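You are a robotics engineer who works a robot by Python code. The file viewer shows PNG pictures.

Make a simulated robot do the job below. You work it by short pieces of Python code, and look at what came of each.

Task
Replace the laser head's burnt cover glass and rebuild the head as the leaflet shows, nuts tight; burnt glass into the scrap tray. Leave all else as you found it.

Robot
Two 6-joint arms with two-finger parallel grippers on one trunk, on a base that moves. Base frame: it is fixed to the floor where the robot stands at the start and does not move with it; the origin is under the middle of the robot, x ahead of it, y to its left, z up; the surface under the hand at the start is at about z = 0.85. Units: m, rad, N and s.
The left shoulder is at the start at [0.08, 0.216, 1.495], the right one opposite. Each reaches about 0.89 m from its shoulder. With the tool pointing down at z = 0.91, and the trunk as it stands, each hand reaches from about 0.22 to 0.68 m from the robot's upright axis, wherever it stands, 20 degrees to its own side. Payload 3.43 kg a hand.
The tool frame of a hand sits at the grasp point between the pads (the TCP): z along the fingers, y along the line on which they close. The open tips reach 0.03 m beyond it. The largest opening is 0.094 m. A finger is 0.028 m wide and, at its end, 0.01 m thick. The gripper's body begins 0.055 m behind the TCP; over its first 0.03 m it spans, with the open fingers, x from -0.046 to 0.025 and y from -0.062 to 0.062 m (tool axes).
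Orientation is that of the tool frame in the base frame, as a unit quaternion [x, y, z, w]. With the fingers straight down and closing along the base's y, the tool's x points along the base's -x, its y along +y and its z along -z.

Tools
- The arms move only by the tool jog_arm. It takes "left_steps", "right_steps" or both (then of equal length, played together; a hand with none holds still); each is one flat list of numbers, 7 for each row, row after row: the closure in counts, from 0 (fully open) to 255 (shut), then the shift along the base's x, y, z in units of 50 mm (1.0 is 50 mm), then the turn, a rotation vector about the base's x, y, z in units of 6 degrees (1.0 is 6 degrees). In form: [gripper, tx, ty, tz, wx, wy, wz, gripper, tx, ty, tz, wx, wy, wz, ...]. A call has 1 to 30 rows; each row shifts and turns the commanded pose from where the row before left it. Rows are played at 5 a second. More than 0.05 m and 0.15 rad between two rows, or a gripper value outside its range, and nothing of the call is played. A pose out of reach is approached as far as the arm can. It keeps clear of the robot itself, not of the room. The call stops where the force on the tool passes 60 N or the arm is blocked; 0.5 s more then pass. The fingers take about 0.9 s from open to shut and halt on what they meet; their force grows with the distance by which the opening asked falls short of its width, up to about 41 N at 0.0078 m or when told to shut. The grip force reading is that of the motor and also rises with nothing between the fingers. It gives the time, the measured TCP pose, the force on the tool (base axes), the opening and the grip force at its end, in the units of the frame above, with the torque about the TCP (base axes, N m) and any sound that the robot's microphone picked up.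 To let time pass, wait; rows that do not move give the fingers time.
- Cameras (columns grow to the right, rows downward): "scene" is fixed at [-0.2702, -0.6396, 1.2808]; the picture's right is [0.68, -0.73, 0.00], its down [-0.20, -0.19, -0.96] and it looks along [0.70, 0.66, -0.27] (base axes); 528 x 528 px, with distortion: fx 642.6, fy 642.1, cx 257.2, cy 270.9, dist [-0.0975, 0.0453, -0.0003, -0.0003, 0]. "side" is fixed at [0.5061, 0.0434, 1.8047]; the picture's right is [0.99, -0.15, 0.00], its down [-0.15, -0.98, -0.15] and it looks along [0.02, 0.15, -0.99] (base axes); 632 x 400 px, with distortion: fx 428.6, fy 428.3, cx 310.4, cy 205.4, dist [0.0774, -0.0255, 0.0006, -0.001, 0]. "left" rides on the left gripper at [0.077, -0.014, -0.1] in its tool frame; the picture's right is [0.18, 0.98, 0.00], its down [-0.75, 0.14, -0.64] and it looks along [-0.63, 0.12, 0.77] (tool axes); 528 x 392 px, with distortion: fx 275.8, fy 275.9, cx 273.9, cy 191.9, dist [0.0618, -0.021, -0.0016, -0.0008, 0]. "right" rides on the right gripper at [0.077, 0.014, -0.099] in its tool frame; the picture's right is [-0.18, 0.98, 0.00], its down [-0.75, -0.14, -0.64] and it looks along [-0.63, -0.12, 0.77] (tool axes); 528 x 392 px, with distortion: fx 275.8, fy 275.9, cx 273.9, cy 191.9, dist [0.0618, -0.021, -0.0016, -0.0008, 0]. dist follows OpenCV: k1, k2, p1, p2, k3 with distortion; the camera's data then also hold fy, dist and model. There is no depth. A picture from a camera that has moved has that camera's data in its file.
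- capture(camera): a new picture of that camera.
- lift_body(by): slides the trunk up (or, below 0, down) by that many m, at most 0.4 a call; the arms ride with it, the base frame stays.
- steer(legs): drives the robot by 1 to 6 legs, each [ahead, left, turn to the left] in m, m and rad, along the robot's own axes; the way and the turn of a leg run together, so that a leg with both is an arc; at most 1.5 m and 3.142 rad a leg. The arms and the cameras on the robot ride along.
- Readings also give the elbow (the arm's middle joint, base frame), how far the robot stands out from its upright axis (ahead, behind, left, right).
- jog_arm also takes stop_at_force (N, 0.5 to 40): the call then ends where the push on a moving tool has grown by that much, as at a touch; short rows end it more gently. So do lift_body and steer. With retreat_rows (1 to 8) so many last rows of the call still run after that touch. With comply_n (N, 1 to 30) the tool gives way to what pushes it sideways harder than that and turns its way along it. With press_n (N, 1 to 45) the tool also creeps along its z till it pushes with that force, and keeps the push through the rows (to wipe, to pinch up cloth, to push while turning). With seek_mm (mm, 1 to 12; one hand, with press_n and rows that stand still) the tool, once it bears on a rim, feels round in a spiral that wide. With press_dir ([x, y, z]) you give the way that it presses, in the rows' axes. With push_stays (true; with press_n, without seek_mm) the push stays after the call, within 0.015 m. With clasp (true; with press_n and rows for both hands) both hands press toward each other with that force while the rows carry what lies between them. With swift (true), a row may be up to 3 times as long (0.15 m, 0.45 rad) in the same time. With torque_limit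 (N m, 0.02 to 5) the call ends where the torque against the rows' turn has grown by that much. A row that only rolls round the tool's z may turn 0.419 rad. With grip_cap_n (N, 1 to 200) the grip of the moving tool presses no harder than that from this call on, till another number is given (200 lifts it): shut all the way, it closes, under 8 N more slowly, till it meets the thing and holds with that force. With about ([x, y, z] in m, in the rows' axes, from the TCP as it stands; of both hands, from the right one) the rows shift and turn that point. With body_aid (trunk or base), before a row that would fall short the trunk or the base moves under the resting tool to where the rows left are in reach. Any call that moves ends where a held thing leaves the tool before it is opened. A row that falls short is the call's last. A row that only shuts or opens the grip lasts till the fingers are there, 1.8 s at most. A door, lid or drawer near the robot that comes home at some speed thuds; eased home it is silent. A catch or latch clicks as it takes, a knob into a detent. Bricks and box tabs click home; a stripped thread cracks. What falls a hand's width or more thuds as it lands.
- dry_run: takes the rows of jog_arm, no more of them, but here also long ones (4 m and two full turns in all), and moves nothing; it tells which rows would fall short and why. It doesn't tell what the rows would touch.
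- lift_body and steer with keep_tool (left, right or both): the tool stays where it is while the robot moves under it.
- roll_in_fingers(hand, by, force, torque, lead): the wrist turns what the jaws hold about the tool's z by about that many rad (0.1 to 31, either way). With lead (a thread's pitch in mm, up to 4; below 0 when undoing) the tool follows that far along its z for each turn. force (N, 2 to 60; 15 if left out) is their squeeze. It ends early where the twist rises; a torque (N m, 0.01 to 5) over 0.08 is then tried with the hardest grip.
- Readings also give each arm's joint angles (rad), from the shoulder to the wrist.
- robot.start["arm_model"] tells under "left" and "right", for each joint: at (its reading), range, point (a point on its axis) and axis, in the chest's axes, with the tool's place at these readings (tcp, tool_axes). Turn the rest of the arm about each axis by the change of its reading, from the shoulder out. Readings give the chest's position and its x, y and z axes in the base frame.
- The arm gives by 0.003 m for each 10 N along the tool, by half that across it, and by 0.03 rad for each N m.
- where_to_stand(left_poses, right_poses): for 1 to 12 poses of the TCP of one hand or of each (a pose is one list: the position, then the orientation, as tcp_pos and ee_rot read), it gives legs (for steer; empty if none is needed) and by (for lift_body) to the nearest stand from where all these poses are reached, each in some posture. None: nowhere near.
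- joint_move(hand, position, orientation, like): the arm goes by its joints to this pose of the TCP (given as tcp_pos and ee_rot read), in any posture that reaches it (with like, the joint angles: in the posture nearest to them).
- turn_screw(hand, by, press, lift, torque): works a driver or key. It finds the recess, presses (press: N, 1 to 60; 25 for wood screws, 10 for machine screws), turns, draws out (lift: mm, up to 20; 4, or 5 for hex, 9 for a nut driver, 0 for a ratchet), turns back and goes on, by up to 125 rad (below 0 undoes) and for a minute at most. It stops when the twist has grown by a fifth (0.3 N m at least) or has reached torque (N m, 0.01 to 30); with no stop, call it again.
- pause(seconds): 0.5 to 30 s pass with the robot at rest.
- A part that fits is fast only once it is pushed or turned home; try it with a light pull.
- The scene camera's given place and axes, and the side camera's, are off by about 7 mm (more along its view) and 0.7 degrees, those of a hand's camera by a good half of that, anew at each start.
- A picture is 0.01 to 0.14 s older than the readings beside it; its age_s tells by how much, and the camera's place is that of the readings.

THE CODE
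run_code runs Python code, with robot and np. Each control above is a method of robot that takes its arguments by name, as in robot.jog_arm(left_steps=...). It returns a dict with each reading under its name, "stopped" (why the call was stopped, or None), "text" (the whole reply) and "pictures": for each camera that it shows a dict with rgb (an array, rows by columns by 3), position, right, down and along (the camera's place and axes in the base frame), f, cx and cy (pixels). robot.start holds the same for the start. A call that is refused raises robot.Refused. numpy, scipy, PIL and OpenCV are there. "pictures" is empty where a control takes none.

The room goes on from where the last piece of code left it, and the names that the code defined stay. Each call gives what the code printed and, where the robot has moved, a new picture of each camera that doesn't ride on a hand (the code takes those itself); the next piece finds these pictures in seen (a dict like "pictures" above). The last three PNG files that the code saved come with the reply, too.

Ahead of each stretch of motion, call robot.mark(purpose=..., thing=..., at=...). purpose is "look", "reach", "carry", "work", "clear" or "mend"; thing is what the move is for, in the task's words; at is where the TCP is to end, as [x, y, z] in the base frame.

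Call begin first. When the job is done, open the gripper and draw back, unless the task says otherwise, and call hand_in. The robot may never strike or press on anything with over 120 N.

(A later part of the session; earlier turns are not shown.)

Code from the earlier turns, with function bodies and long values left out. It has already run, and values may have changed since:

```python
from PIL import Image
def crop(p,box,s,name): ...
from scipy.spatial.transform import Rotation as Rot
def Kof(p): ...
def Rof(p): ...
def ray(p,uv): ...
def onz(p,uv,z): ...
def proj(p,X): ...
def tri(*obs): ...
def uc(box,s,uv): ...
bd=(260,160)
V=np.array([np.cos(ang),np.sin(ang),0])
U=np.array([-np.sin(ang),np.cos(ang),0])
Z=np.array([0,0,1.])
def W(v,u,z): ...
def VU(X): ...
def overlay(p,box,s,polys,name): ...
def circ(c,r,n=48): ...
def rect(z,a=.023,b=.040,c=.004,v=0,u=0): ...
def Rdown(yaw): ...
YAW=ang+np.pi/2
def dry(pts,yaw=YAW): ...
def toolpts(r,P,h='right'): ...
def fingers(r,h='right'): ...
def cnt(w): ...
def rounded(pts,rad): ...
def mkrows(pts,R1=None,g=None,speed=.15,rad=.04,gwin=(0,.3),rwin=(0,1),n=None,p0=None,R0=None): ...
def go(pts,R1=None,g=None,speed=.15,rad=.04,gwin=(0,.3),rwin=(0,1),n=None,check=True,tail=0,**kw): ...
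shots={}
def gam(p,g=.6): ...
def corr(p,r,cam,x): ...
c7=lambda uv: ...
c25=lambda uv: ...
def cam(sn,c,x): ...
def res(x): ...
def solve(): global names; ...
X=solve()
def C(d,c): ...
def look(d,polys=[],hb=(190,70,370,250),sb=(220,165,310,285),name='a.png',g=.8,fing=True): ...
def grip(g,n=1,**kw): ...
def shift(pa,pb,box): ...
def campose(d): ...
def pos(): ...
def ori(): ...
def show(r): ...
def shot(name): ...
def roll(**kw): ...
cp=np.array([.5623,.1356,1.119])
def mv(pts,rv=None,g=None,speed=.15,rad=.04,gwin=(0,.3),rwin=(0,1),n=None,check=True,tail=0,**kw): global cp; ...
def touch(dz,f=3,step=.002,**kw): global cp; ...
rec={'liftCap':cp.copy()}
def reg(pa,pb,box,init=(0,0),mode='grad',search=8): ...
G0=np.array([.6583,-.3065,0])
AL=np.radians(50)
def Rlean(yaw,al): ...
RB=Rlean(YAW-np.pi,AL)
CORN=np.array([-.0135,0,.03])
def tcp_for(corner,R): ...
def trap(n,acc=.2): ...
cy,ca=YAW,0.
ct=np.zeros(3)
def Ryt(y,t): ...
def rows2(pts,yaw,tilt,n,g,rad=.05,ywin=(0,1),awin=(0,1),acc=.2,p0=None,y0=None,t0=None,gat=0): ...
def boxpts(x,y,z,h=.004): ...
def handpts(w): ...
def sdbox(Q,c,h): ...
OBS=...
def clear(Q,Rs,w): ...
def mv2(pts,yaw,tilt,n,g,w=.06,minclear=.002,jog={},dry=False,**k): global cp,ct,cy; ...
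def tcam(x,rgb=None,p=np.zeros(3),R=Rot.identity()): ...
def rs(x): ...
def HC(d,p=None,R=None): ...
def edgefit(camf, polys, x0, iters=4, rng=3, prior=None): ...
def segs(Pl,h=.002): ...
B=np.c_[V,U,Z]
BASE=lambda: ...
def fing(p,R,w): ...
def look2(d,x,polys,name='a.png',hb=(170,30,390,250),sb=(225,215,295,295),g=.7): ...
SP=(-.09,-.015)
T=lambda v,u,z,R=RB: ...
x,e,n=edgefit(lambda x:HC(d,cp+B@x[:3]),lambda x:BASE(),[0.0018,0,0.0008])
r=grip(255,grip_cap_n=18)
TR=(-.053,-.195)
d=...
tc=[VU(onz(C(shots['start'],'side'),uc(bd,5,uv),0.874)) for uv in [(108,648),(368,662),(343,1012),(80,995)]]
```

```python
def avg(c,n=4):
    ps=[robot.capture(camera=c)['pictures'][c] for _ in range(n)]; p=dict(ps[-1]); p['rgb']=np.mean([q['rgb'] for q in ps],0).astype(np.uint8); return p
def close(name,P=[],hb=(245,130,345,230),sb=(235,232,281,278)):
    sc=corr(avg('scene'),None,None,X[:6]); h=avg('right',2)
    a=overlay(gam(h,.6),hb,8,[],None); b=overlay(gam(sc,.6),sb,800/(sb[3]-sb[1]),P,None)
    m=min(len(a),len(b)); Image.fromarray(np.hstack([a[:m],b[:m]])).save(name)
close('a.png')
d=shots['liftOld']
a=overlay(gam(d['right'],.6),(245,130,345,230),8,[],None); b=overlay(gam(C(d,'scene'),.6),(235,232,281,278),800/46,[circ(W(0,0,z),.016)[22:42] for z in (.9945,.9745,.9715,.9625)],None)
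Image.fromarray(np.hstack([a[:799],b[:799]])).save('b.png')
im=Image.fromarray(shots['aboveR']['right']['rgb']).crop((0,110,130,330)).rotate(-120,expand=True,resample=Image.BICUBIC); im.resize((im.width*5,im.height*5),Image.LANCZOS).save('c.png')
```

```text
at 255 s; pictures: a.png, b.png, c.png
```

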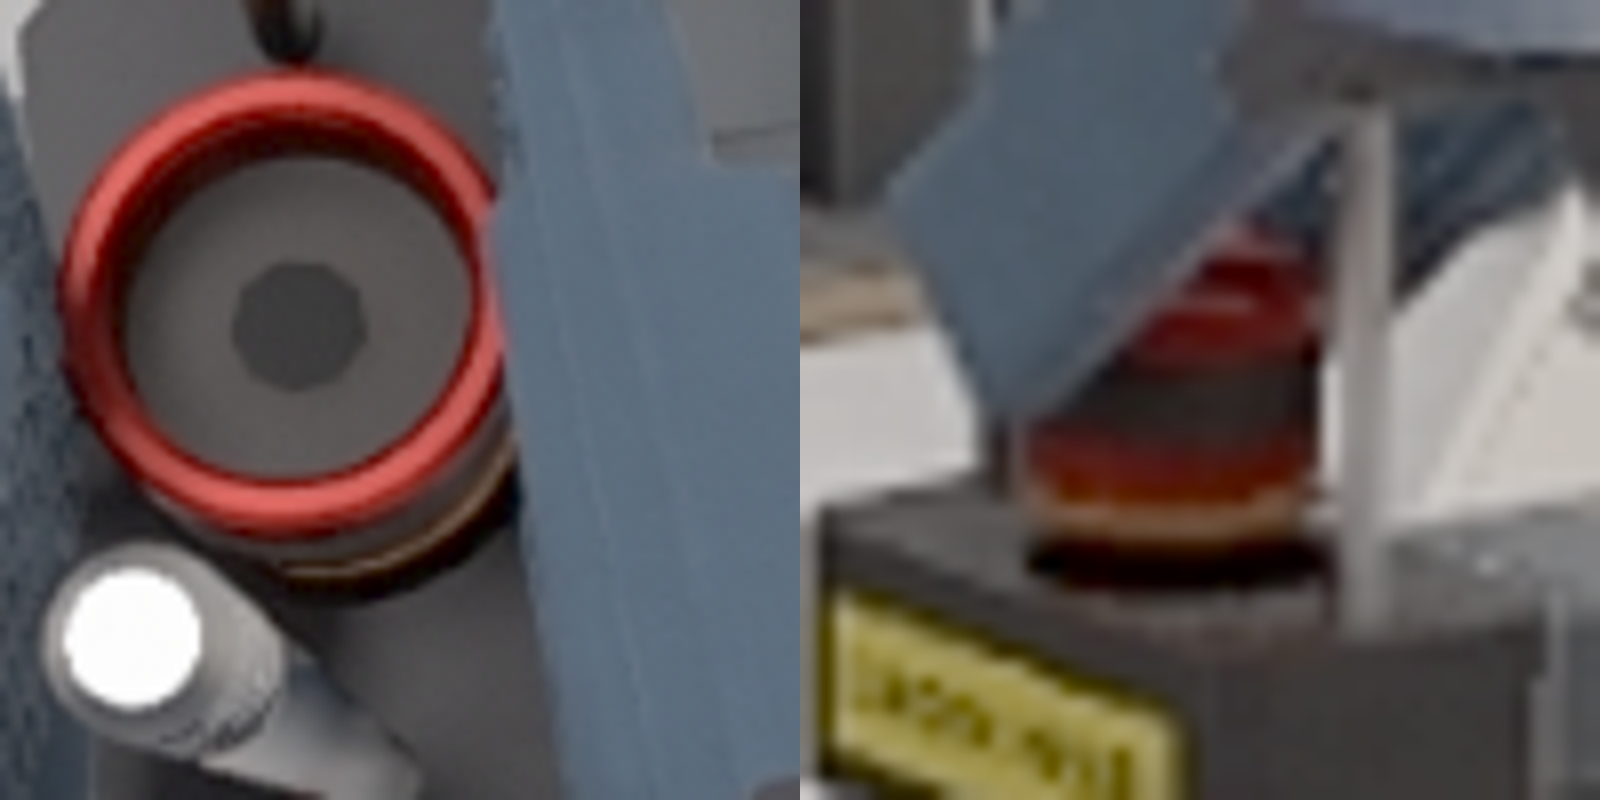

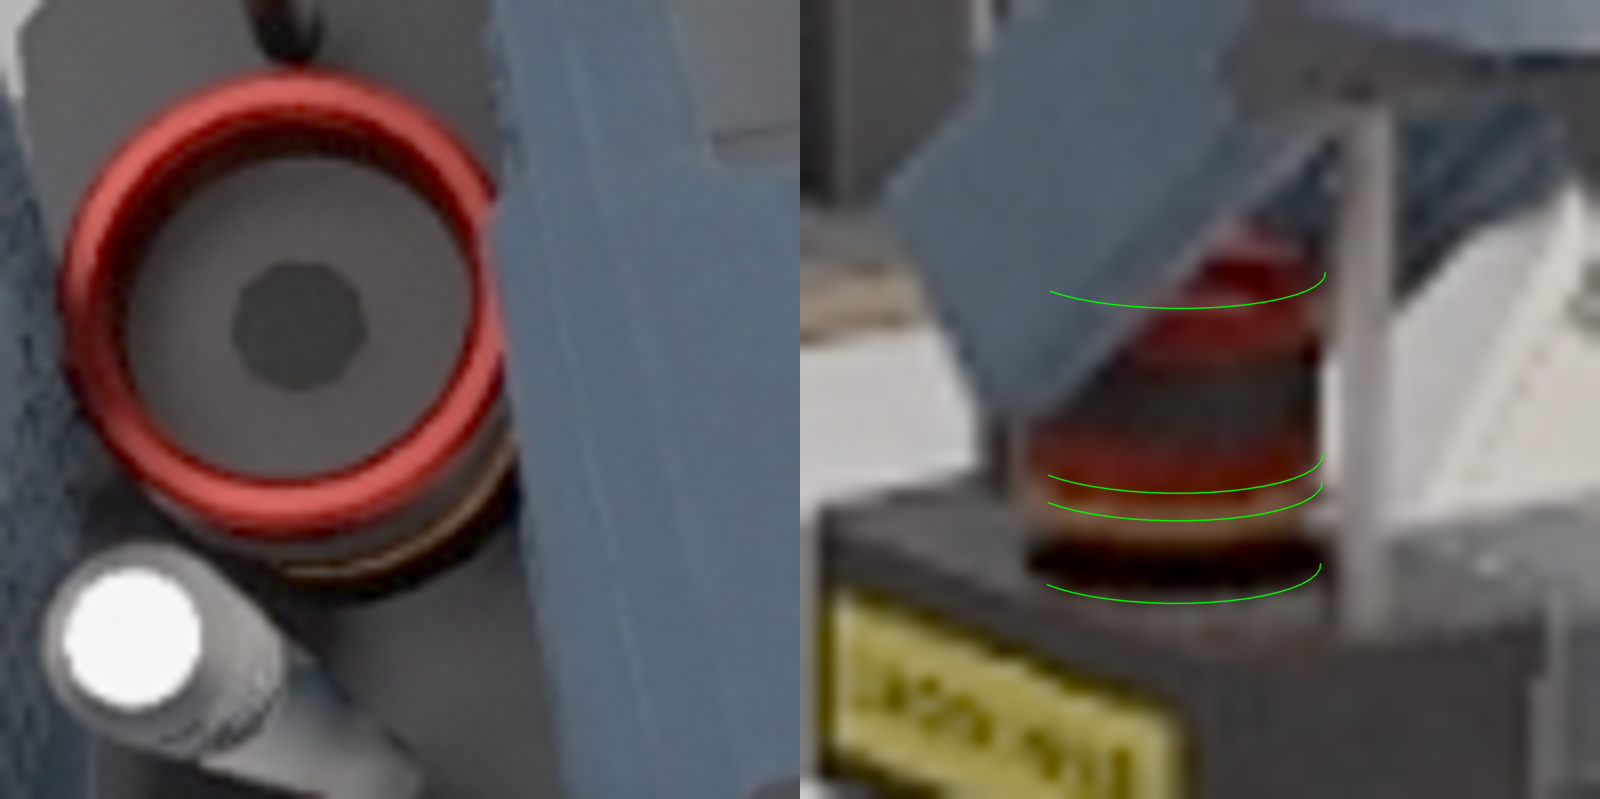

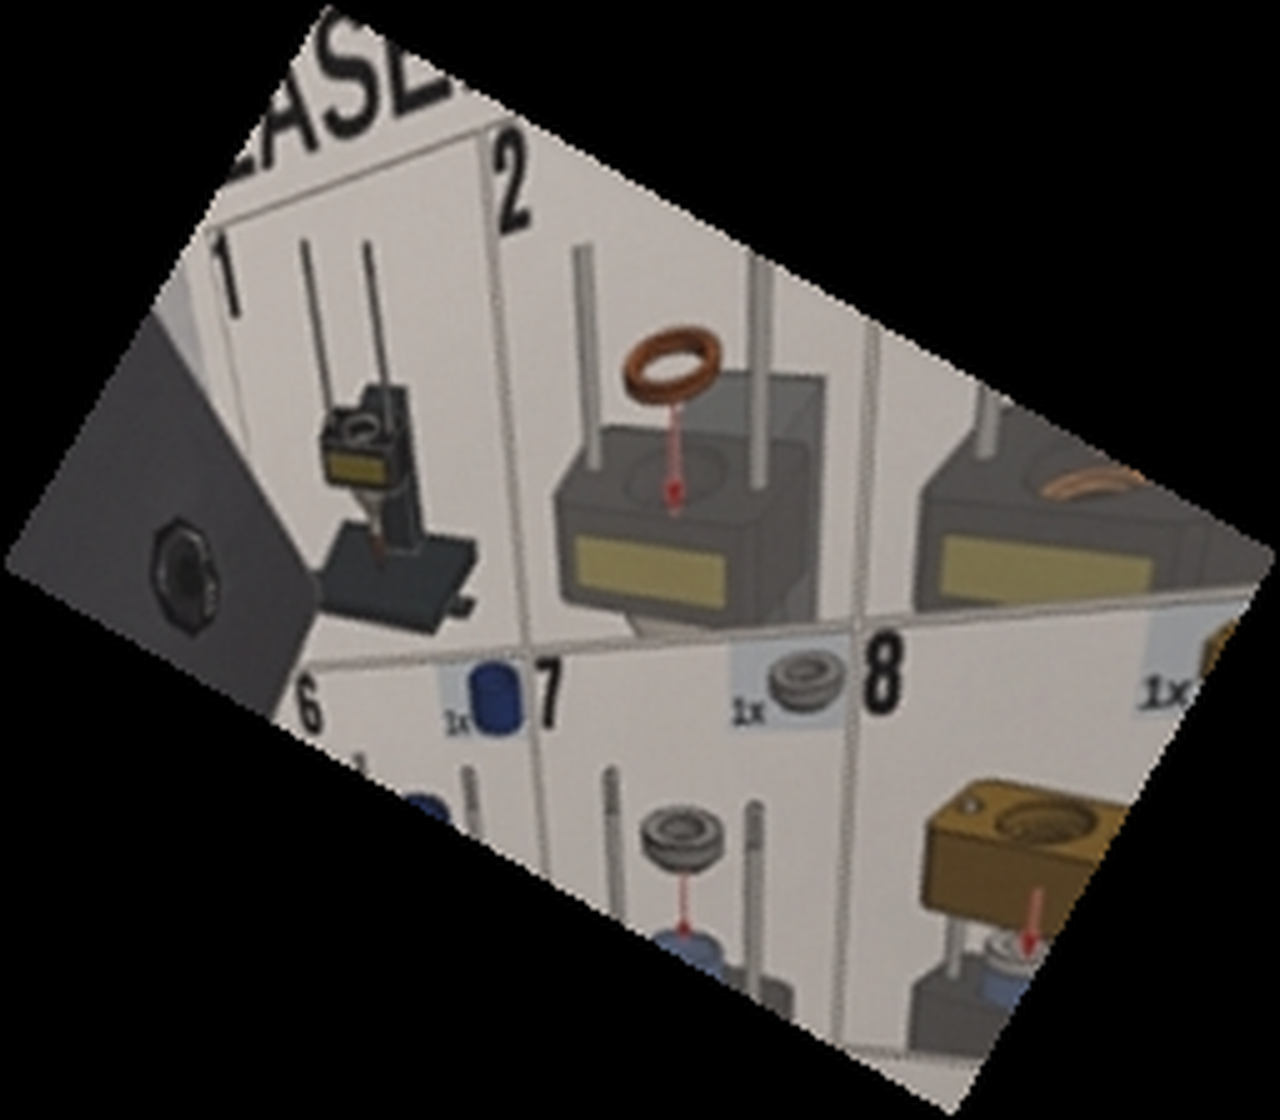

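```python
robot.mark(purpose='work',thing='seal ring stuck under the burnt cover glass',at=list(cp-.0105*Z-.006*V))
r=mv([cp-.0105*Z],g=255,n=5,check=False,stop_at_force=4)
close('a.png',[circ(W(0,0,z),.016)[22:42] for z in (.9625,)])
if not r['stopped']:
    r=mv([cp-.006*V],g=255,n=8,check=False,stop_at_force=8)
    close('b.png')
```

```text
t 256.8 stop None pos [0.5603 0.1206 1.0021] vu [-0.     -0.0146  1.0021] rot [ 0.2089  1.3099 -2.8448] F [0.2, 0.4, 0.3] T [-0.04, -0.04, 0.02] w 0.0309 gf 15.1 chest [0.0008, -0.0007, 1.495]
    ["right joints allow a turn about the tool's z of: [1.047, -4.887]"]
  cp [0.5587 0.1212 1.0026] [-0.0017 -0.0143  1.0026]
t 258.6 stop None pos [0.5559 0.1227 1.0029] vu [-0.0047 -0.0132  1.0029] rot [ 0.2109  1.3068 -2.843 ] F [0.9, 0.4, 1.3] T [0.01, 0.0, 0.0] w 0.0309 gf 15.3 chest [0.0001, 0.0001, 1.4937]
    ["right joints allow a turn about the tool's z of: [1.047, -4.887]"]
  cp [0.5528 0.1221 1.0026] [-0.0077 -0.0143  1.0026]
at 259 s; pictures: scene, side, a.png, b.png
```

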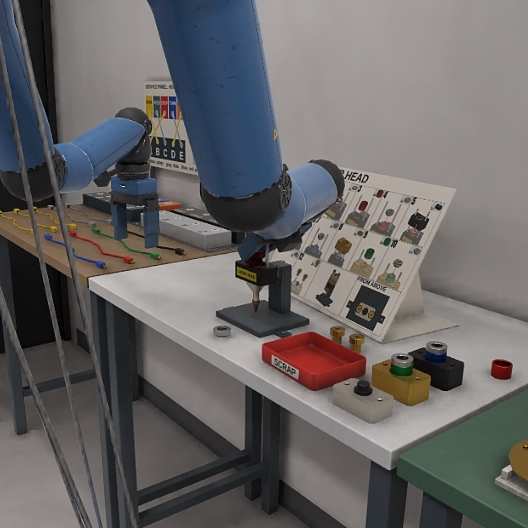

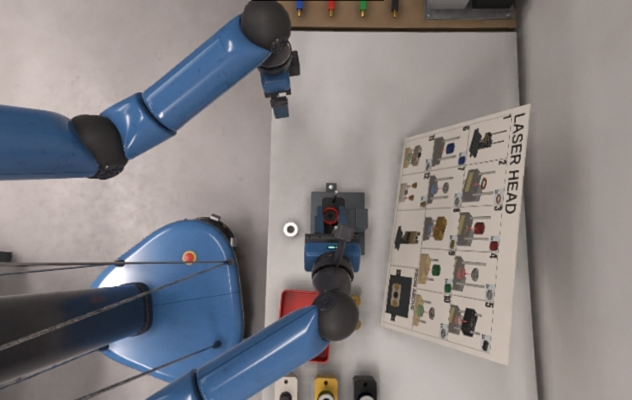

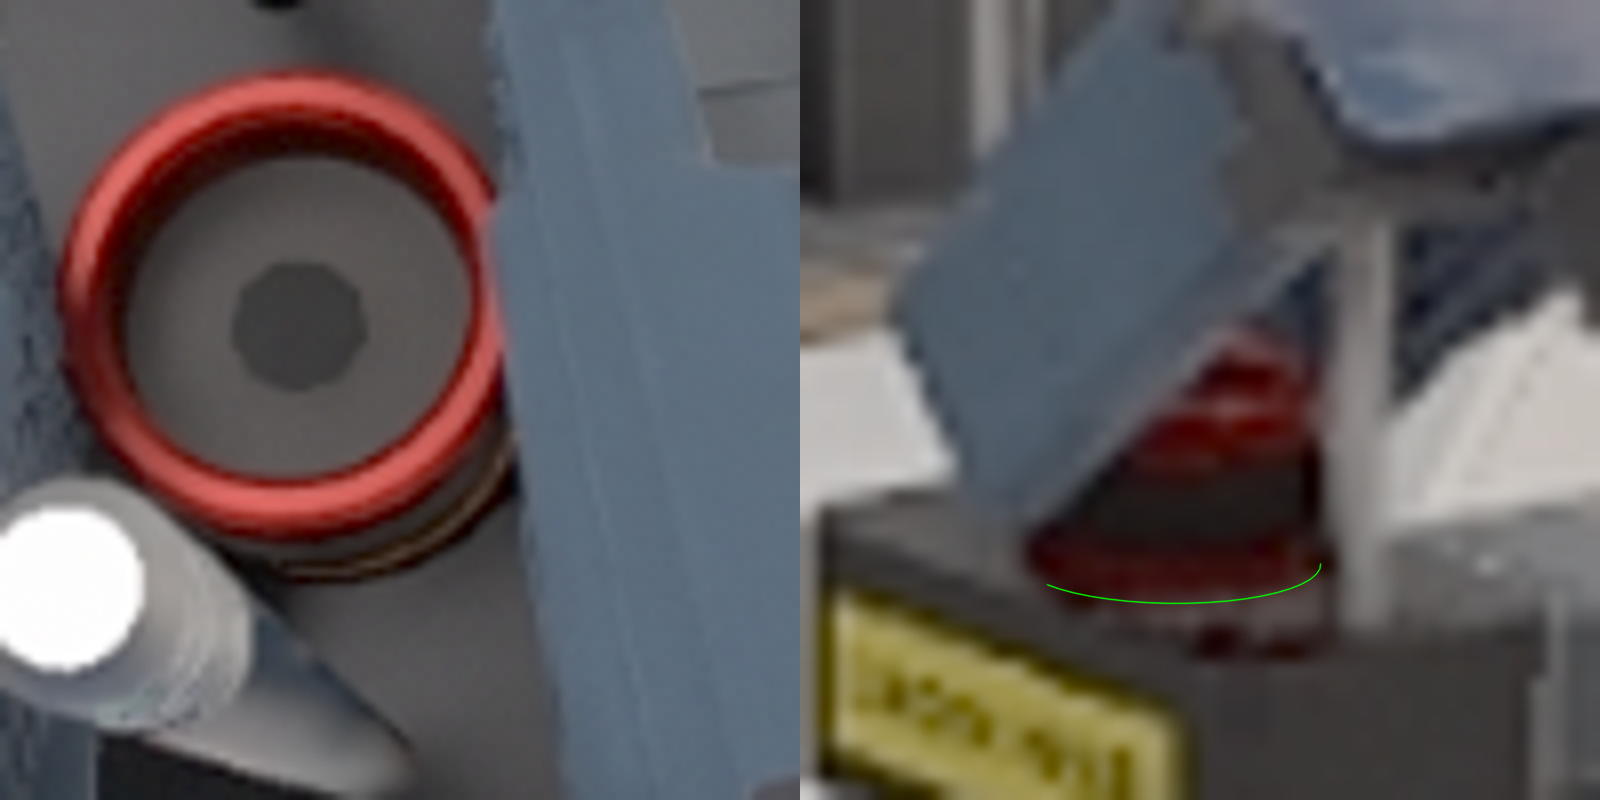

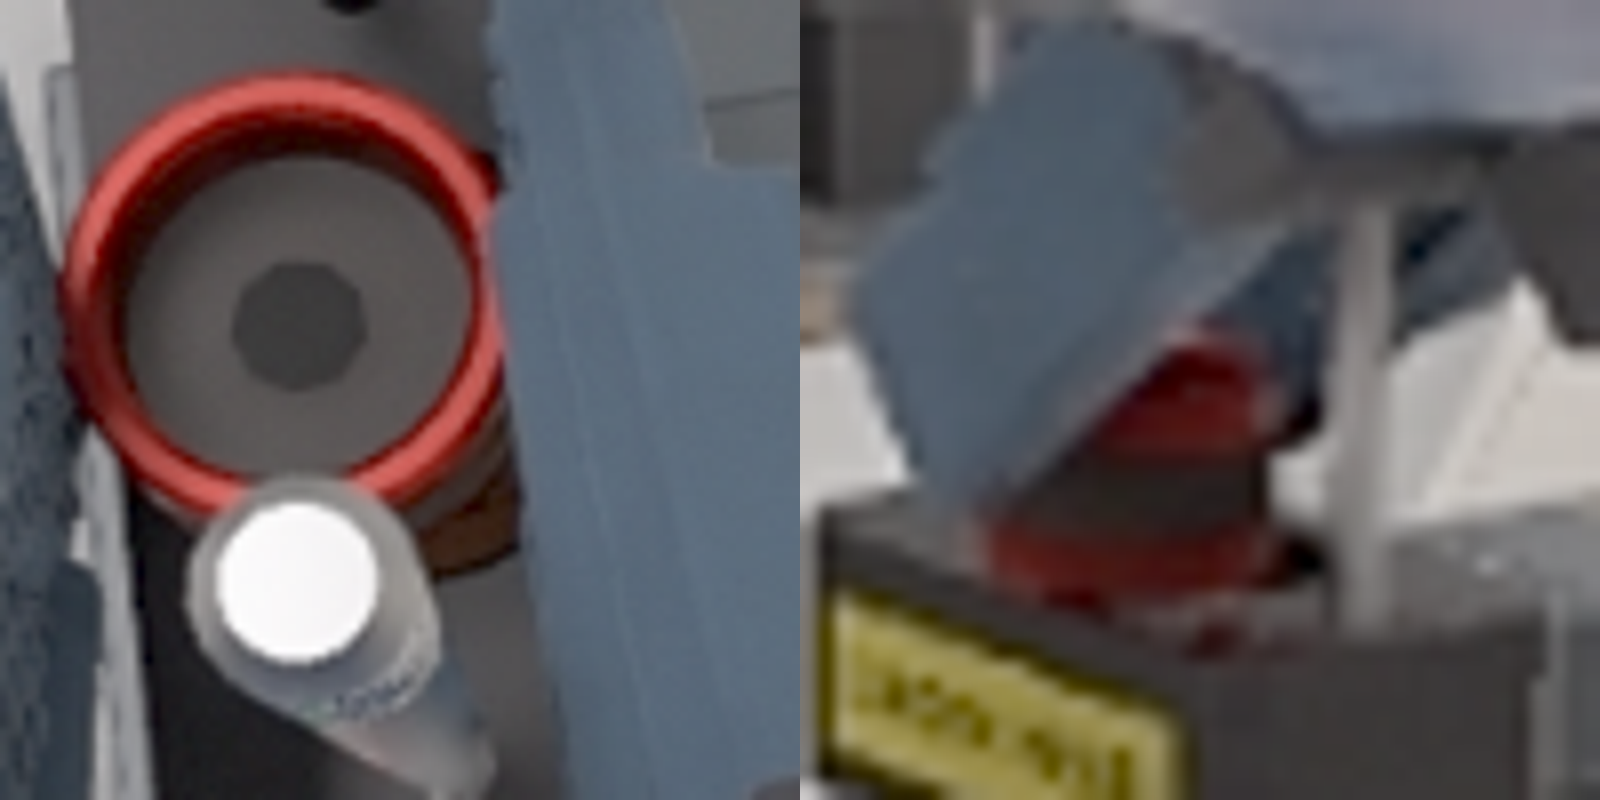

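```python
robot.mark(purpose='carry',thing='burnt cover glass',at=list(T(*TR,.86)))
r=mv([cp+.016*Z],g=255,n=3,check=False)
close('a.png')
```

```text
t 259.5 stop None pos [0.5538 0.1232 1.0186] vu [-0.0069 -0.0131  1.0186] rot [ 0.2106  1.3028 -2.8463] F [0.6, -0.4, -0.4] T [0.02, 0.02, 0.03] w 0.0309 gf 15.6 chest [-0.0005, 0.0002, 1.494]
    ["right joints allow a turn about the tool's z of: [0.873, -4.887]"]
  cp [0.5528 0.1221 1.0186] [-0.0077 -0.0143  1.0186]
at 260 s; pictures: scene, side, a.png
```

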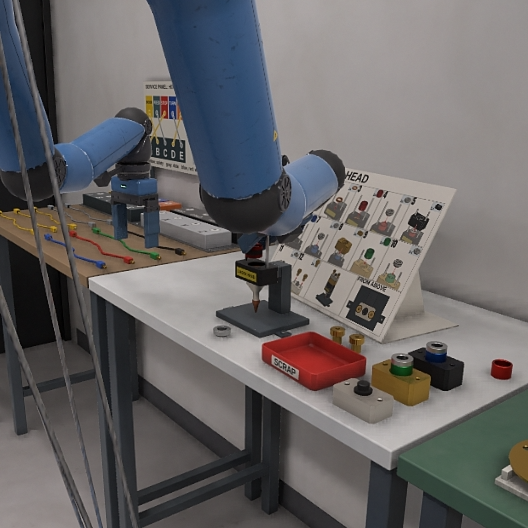

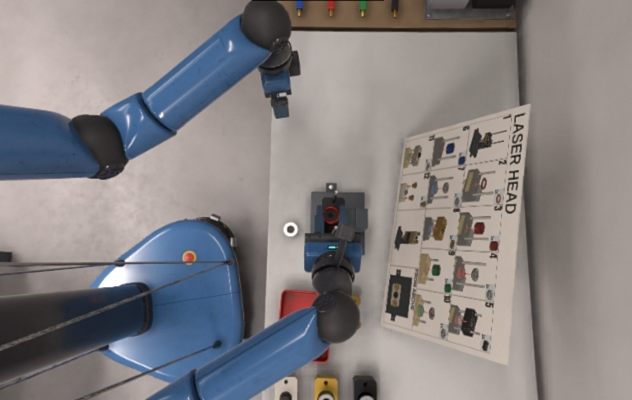

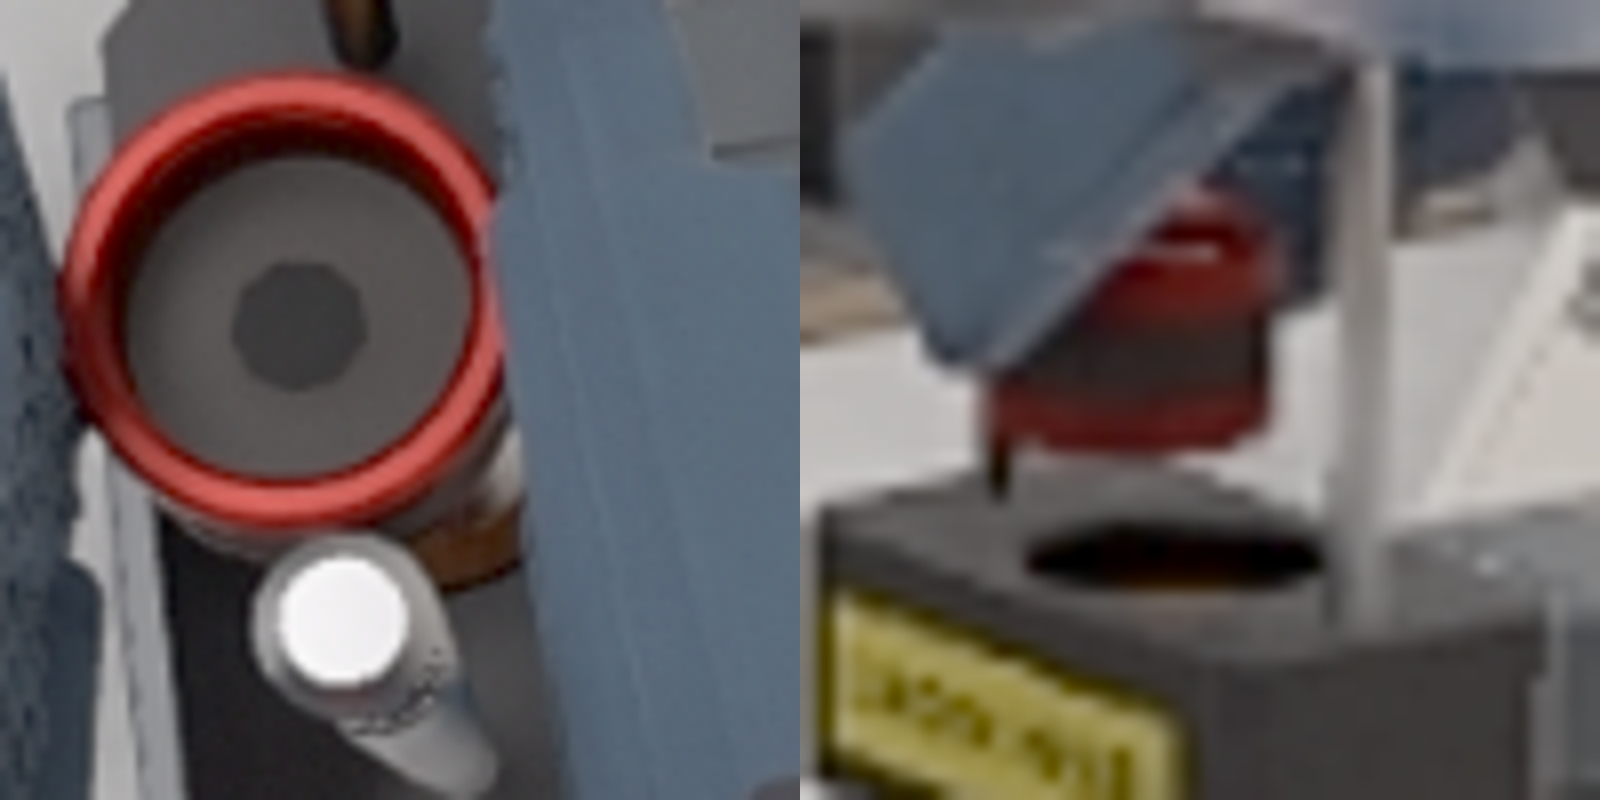

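```python
OBS.update(trayN=((-.047,-.148,.862),(.057,.005,.015)),trayS=((-.055,-.287,.862),(.057,.005,.015)),trayW=((-.105,-.216,.862),(.006,.072,.015)),trayE=((.003,-.22,.862),(.007,.072,.015)),spacer=((-.089,-.015,.853),(.016,.016,.007)))
TR=(-.055,-.188)
robot.mark(purpose='carry',thing='burnt cover glass',at=list(T(*TR,.86)))
mv2([T(-.005,0,1.095),T(-.06,-.02,1.095),T(-.057,-.175,.98),T(*TR,.92),T(*TR,.868)],cy,ct,20,255,w=.032,acc=.3,rad=[.025,.04,.05,.02],minclear=.002)
touch(-.014,2.5,step=.0015)
d=shot('setOld');print(VU(cp+RB.apply(CORN)));look2(d,x,[],'a.png',sb=(255,310,345,400))
a=overlay(gam(avg('side'),.6),(310,185,370,245),12,[],'b.png')
```

```text
max turn 0 max step 0.0321
clear mm {'rodR': 3, 'rodL': 12, 'base': 26, 'col': 27, 'cap': 37, 'table': 21, 'trayN': 21, 'trayS': 23, 'trayW': 13, 'trayE': 20}
t 264.0 stop None pos [ 0.4779 -0.0563  0.8982] vu [-0.0528 -0.2025  0.8982] rot [ 0.211   1.3078 -2.8456] F [-0.2, 0.3, -0.1] T [0.01, -0.01, -0.01] w 0.0309 gf 14.9 chest [-0.0006, 0.0001, 1.494]
    ["right joints allow a turn about the tool's z of: [1.396, -4.363]"]
  cp [-0.055  -0.2023  0.8976] roterr [-0.0011  0.0008  0.0033] q [-0.012, 0.094, 0.0, 1.25, 0.899, -1.297, 1.503]
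t 265.7 stop stopped in row 6 (right hand): the force on the tool changed by as much as was asked; the commanded pose now lies on the row's line, as far along as the tool got pos [ 0.4776 -0.057   0.892 ] vu [-0.053  -0.2032  0.892 ] rot [ 0.211   1.3078 -2.8456] F [0.0, 0.6, 1.5] T [0.01, 0.01, -0.02] w 0.0309 gf 15.4 chest [-0.0005, 0.0001, 1.494]
    ["right joints allow a turn about the tool's z of: [1.396, -4.363]", "stopped in row 6 (right hand): the force on the tool changed by as much as was asked; the commanded pose now lies on the row's line, as far along as the tool got"]
  cp [ 0.4757 -0.0558  0.892 ] [-0.055  -0.2023  0.892 ]
  fused setOld [ 0.4773 -0.0564  0.8921] [-0.0534 -0.2027  0.8921] [ 0.2109  1.3069 -2.8448]
[-0.055  -0.188   0.8624]
at 266 s; pictures: scene, side, a.png, b.png
```

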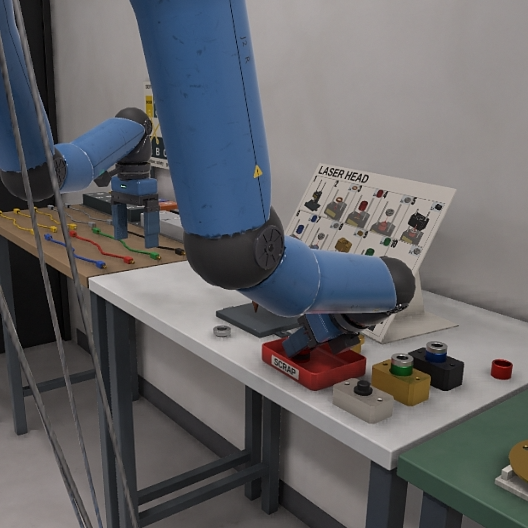

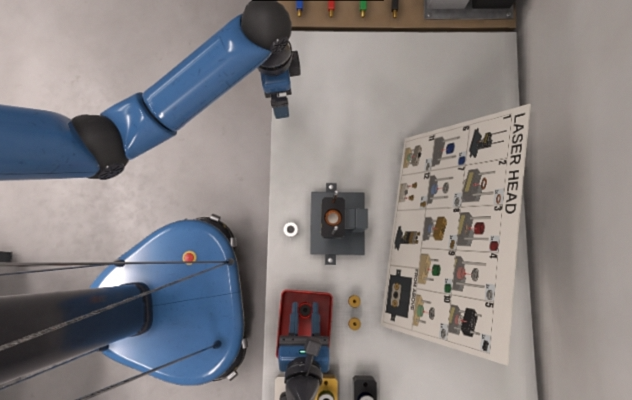

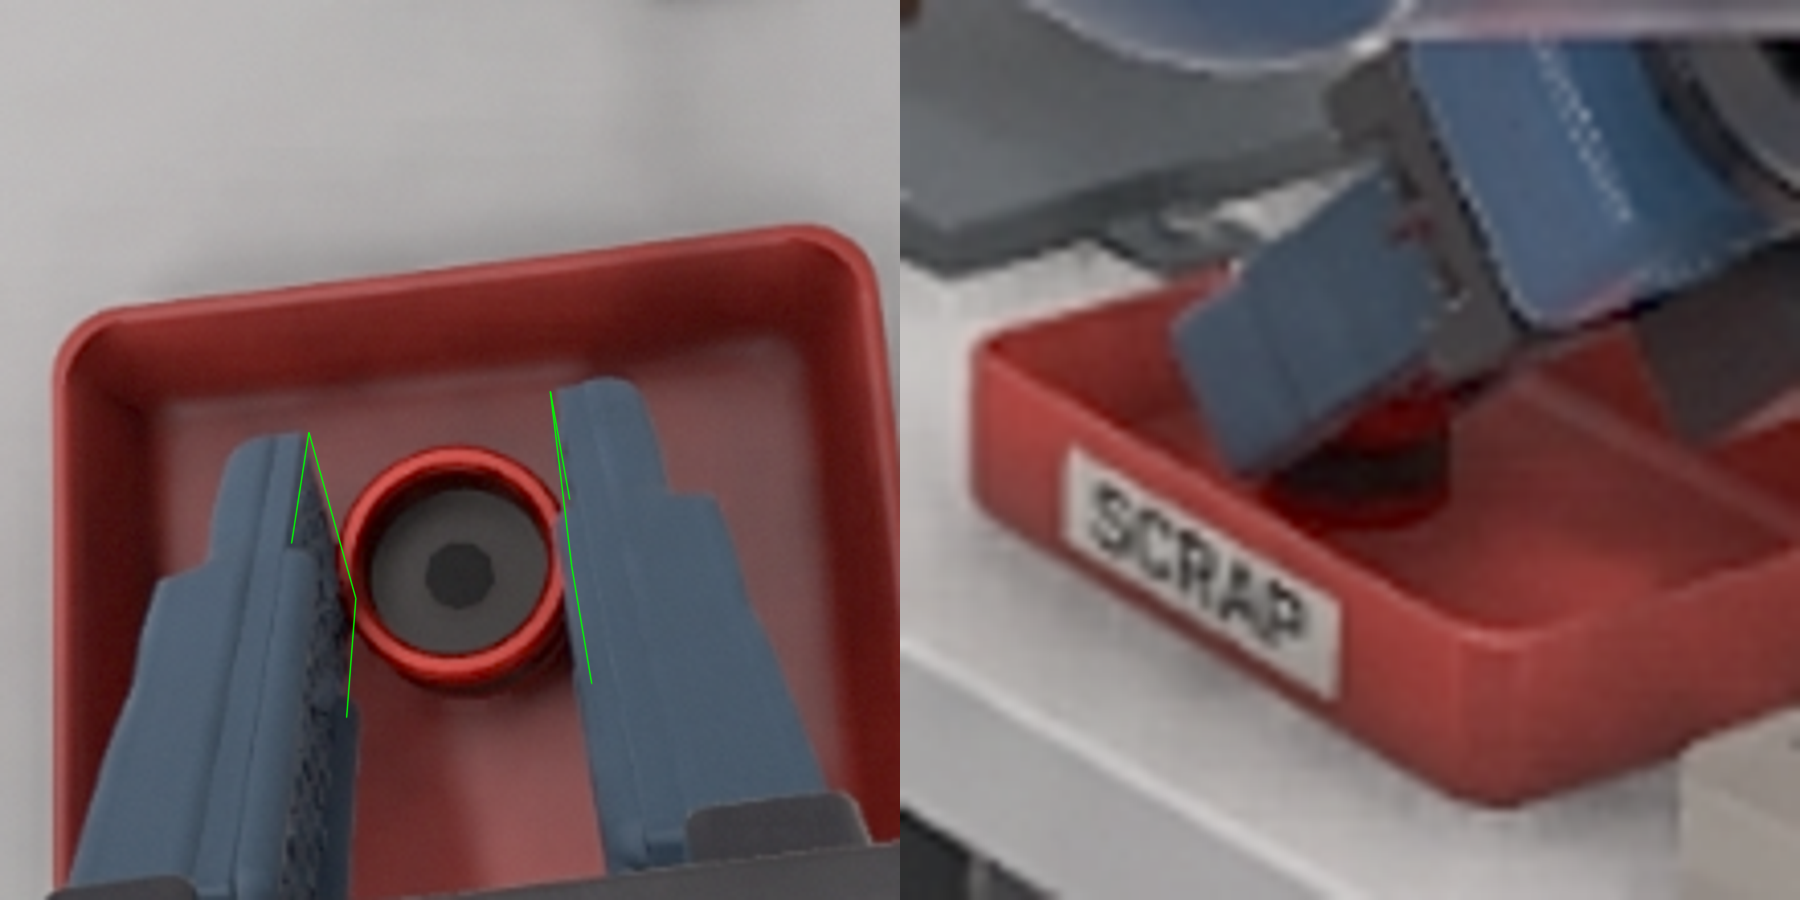

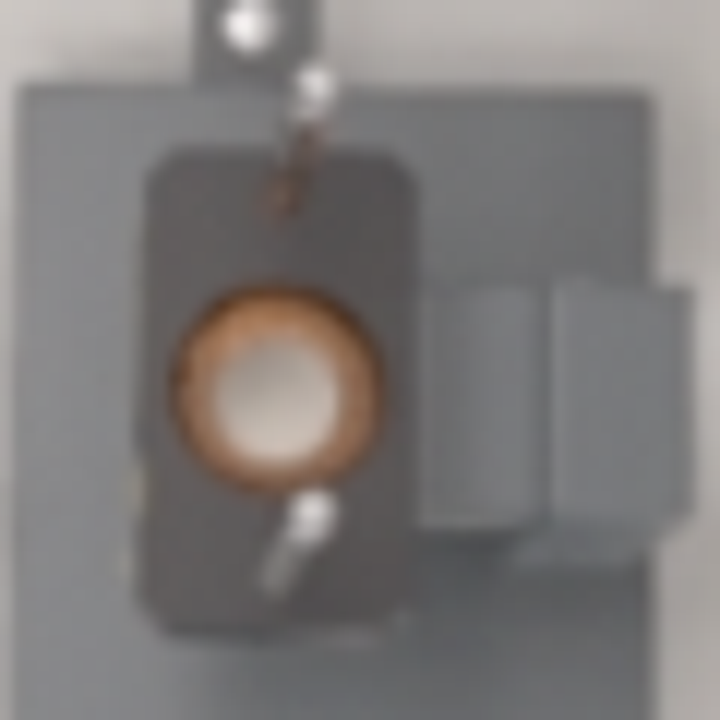

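```python
def az(dg): 
    a=np.radians(dg); return YAW-np.pi+a, Rot.from_rotvec([0,0,a]).apply(AL*V)
OBS['old']=((-.054,-.188,.862),(.016,.016,.011))
gv,gu,_=VU(G0)
for dg in (-55,-65,-75):
    y_,t_=az(dg); clear([T(gv,gu,.857,Ryt(y_,t_))],[Ryt(y_,t_)],.048)
y_,t_=az(-62); RG=Ryt(y_,t_)
args=dict(pts=[cp+.085*Z,W(.05,-.33,1.0),T(gv,gu,.94,RG),T(gv,gu,.882,RG)],yaw=y_,tilt=t_,n=18,g=cnt(.048),w=.048,ywin=(.15,.8),awin=(.15,.8),acc=.25,rad=[.05,.06,.03])
mv2(**args,dry=True)
robot.mark(purpose='clear',thing='burnt cover glass',at=list(cp+.06*Z))
grip(cnt(.048))
robot.mark(purpose='reach',thing='new cover glass',at=list(T(gv,gu,.857,RG)))
mv2(**args)
d=shot('preNew')
overlay(gam(HC(d),.7),(170,30,420,280),4,[circ(G0+.868*Z,.0157)]+fing(cp,RG,.048),'a.png');
```

```text
clear mm {'black': 20, 'blacklens': 36, 'table': 10}
clear mm {'black': 17, 'blacklens': 23, 'table': 10}
clear mm {'black': 19, 'blacklens': 9, 'table': 10}
max turn 0.127 max step 0.0316
clear mm {'cap': 33, 'gold': 37, 'goldlens': 39, 'black': 34, 'blacklens': 37, 'table': 15, 'trayN': 18, 'trayS': 18, 'trayW': 4, 'trayE': 11, 'old': 7}
every row is in reach
t 266.6 stop None pos [ 0.4768 -0.0548  0.8923] vu [-0.0541 -0.2012  0.8923] rot [ 0.211   1.3078 -2.8456] F [-0.6, -0.2, -0.1] T [-0.01, -0.05, 0.0] w 0.0482 gf 0.0 chest [-0.0006, 0.0002, 1.494]
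    ["right joints allow a turn about the tool's z of: [1.396, -4.363]"]
max turn 0.127 max step 0.0316
clear mm {'cap': 33, 'gold': 37, 'goldlens': 39, 'black': 34, 'blacklens': 37, 'table': 15, 'trayN': 18, 'trayS': 18, 'trayW': 4, 'trayE': 11, 'old': 7}
t 270.6 stop None pos [ 0.6457 -0.3125  0.9117] vu [ 0.1542 -0.4282  0.9117] rot [-0.6667 -0.7918  1.9105] F [0.3, -0.9, -0.7] T [-0.01, -0.03, -0.01] w 0.0482 gf 0.1 chest [-0.0002, -0.0001, 1.494]
    ["right joints allow a turn about the tool's z of: [0.873, -5.061]"]
  cp [ 0.1531 -0.427   0.9116] roterr [0.0005 0.0026 0.0042] q [0.339, 0.305, 0.0, 1.012, 0.785, -0.735, 2.032]
  fused preNew [ 0.6455 -0.3122  0.9117] [ 0.154  -0.428   0.9117] [-0.6671 -0.7908  1.9109]
at 271 s; pictures: scene, side, a.png
```

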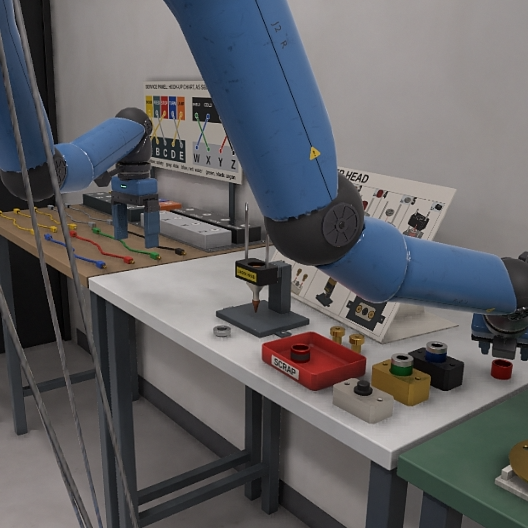

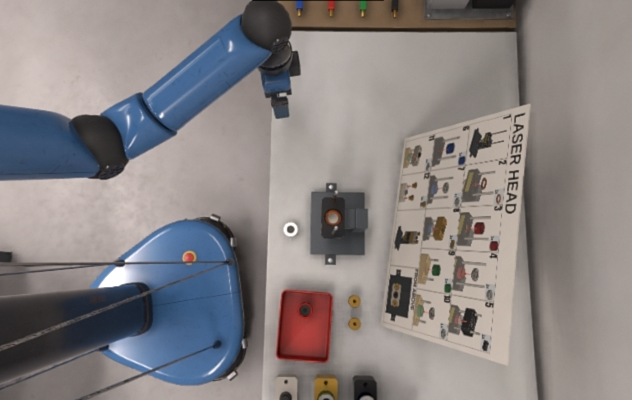

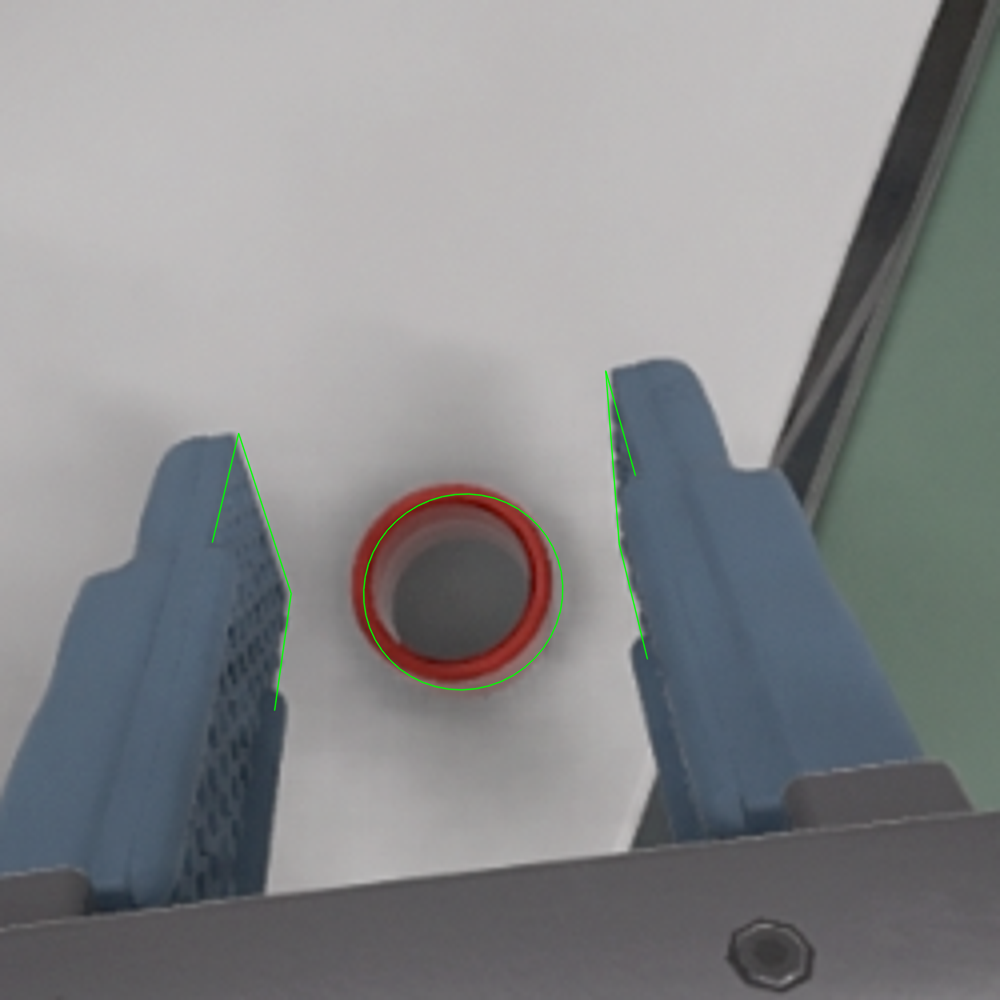

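```python
def arc(c,r,a0,a1,az0=0,n=40):
    t=np.radians(np.linspace(a0,a1,n)+az0); return np.array(c)+r*(np.cos(t)[:,None]*V+np.sin(t)[:,None]*U)
d=shots['preNew']; do=shots['atOld']
co=HC(do,rec['gripOld']+B@[.0017,-.0006,.0002],RB)
xo,e,n=edgefit(lambda x:co,lambda x:[arc(W(x[0],x[1],.9765),x[2],20,200)],[0,0,.0157],rng=2);print('old',xo,e,n)
cn=HC(d)
c0=onz(cn,uc((170,30),4,(452,581)),.868)
xn,e,n=edgefit(lambda x:cn,lambda x:[arc([x[0],x[1],.868],x[2],20,200,-62)],[c0[0],c0[1],.0157],rng=2);print('new',xn,e,n,c0)
GN=np.array([xn[0],xn[1],0])
a=overlay(gam(co,.7),(245,130,325,210),9,[circ(W(xo[0],xo[1],.9765),xo[2]),circ(W(xo[0],xo[1],.9765-.006),.0125)],None)
b=overlay(gam(cn,.7),(245,135,325,215),9,[circ(GN+.868*Z,xn[2]),circ(GN+.862*Z,.0125)],None)
Image.fromarray(np.hstack([a,b])).save('a.png')
cs=C(shots['start'],'right'); g0=onz(cs,uc((100,75),15,(1060-720,377)),.868)
overlay(gam(cs,.7),(100,75,148,123),15,[circ(g0,.0157),circ(g0-.006*Z,.0125)],'b.png');
```

```text
old [-0.0001 -0.0003  0.0152] 0.1067710769277125 40
new [ 0.6593 -0.3045  0.0159] 0.09482487456174347 40 [ 0.6595 -0.3047  0.868 ]
at 271 s; pictures: a.png, b.png
```

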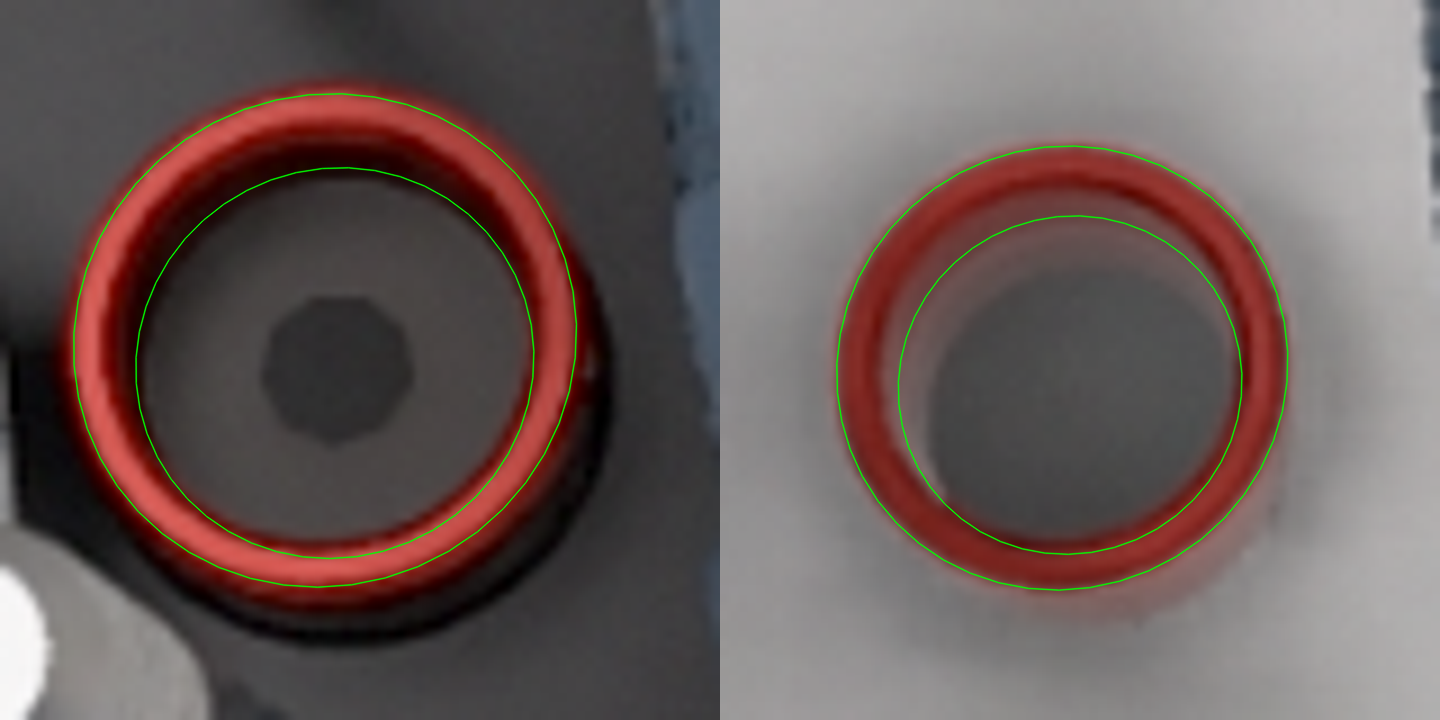

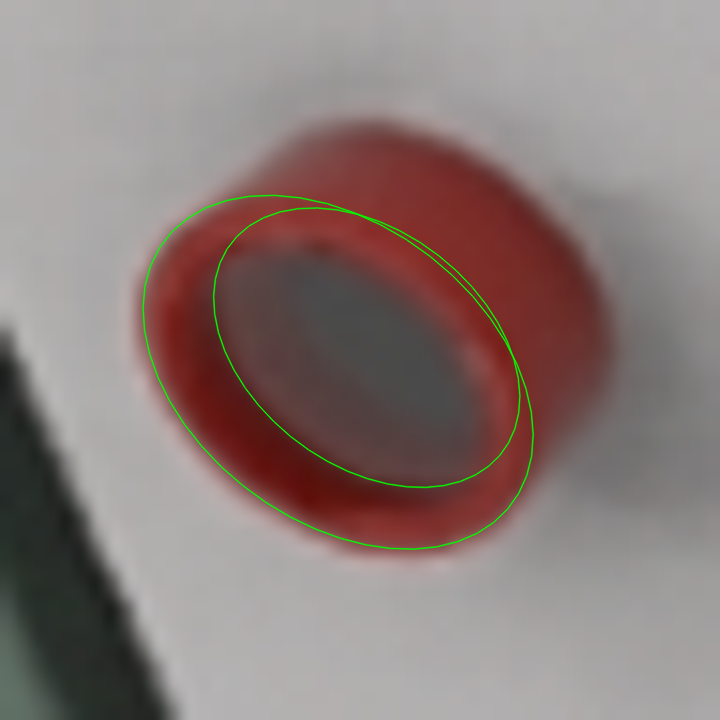

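```python
mv([tcp_for(GN+.8575*Z,RG)],n=5)
d=shot('atNew')
r=grip(255,grip_cap_n=18)
d=shot('gripNew');rec['gripNew']=cp.copy()
def pair(k1,k2,name,hb=(215,100,355,240),g=.7):
    s=800/(hb[3]-hb[1]); ims=[overlay(gam(shots[k]['right'],g),hb,s,[],None) for k in (k1,k2)]
    for im in ims:
        for t in range(0,im.shape[1],100): im[:,t]=im[:,t]//2+np.array([0,100,0],np.uint8)
        for t in range(0,im.shape[0],100): im[t]=im[t]//2+np.array([0,100,0],np.uint8)
    Image.fromarray(np.hstack(ims)).save(name)
pair('gripOld','gripNew','a.png')
```

```text
t 271.9 stop None pos [ 0.6471 -0.309   0.8886] vu [ 0.155  -0.4245  0.8886] rot [-0.6684 -0.79    1.9106] F [-0.5, 0.0, -0.2] T [0.0, -0.03, 0.05] w 0.0482 gf 0.0 chest [-0.0003, 0.0001, 1.494]
    ["right joints allow a turn about the tool's z of: [1.047, -4.887]"]
  cp [ 0.6458 -0.3091  0.8871] [ 0.1537 -0.4248  0.8871]
  fused atNew [ 0.6465 -0.3094  0.8881] [ 0.1545 -0.425   0.8881] [-0.6686 -0.7902  1.9106]
t 273.4 stop None pos [ 0.6469 -0.309   0.8888] vu [ 0.1548 -0.4246  0.8888] rot [-0.6682 -0.7898  1.9085] F [0.4, 0.0, -0.7] T [0.01, -0.02, -0.01] w 0.0311 gf 15.1 chest [-0.0004, 0.0001, 1.494]
    ["right joints allow a turn about the tool's z of: [1.047, -4.887]"]
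  fused gripNew [ 0.6464 -0.3093  0.8883] [ 0.1544 -0.425   0.8883] [-0.6682 -0.7897  1.9095]
at 273 s; pictures: scene, side, a.png
```

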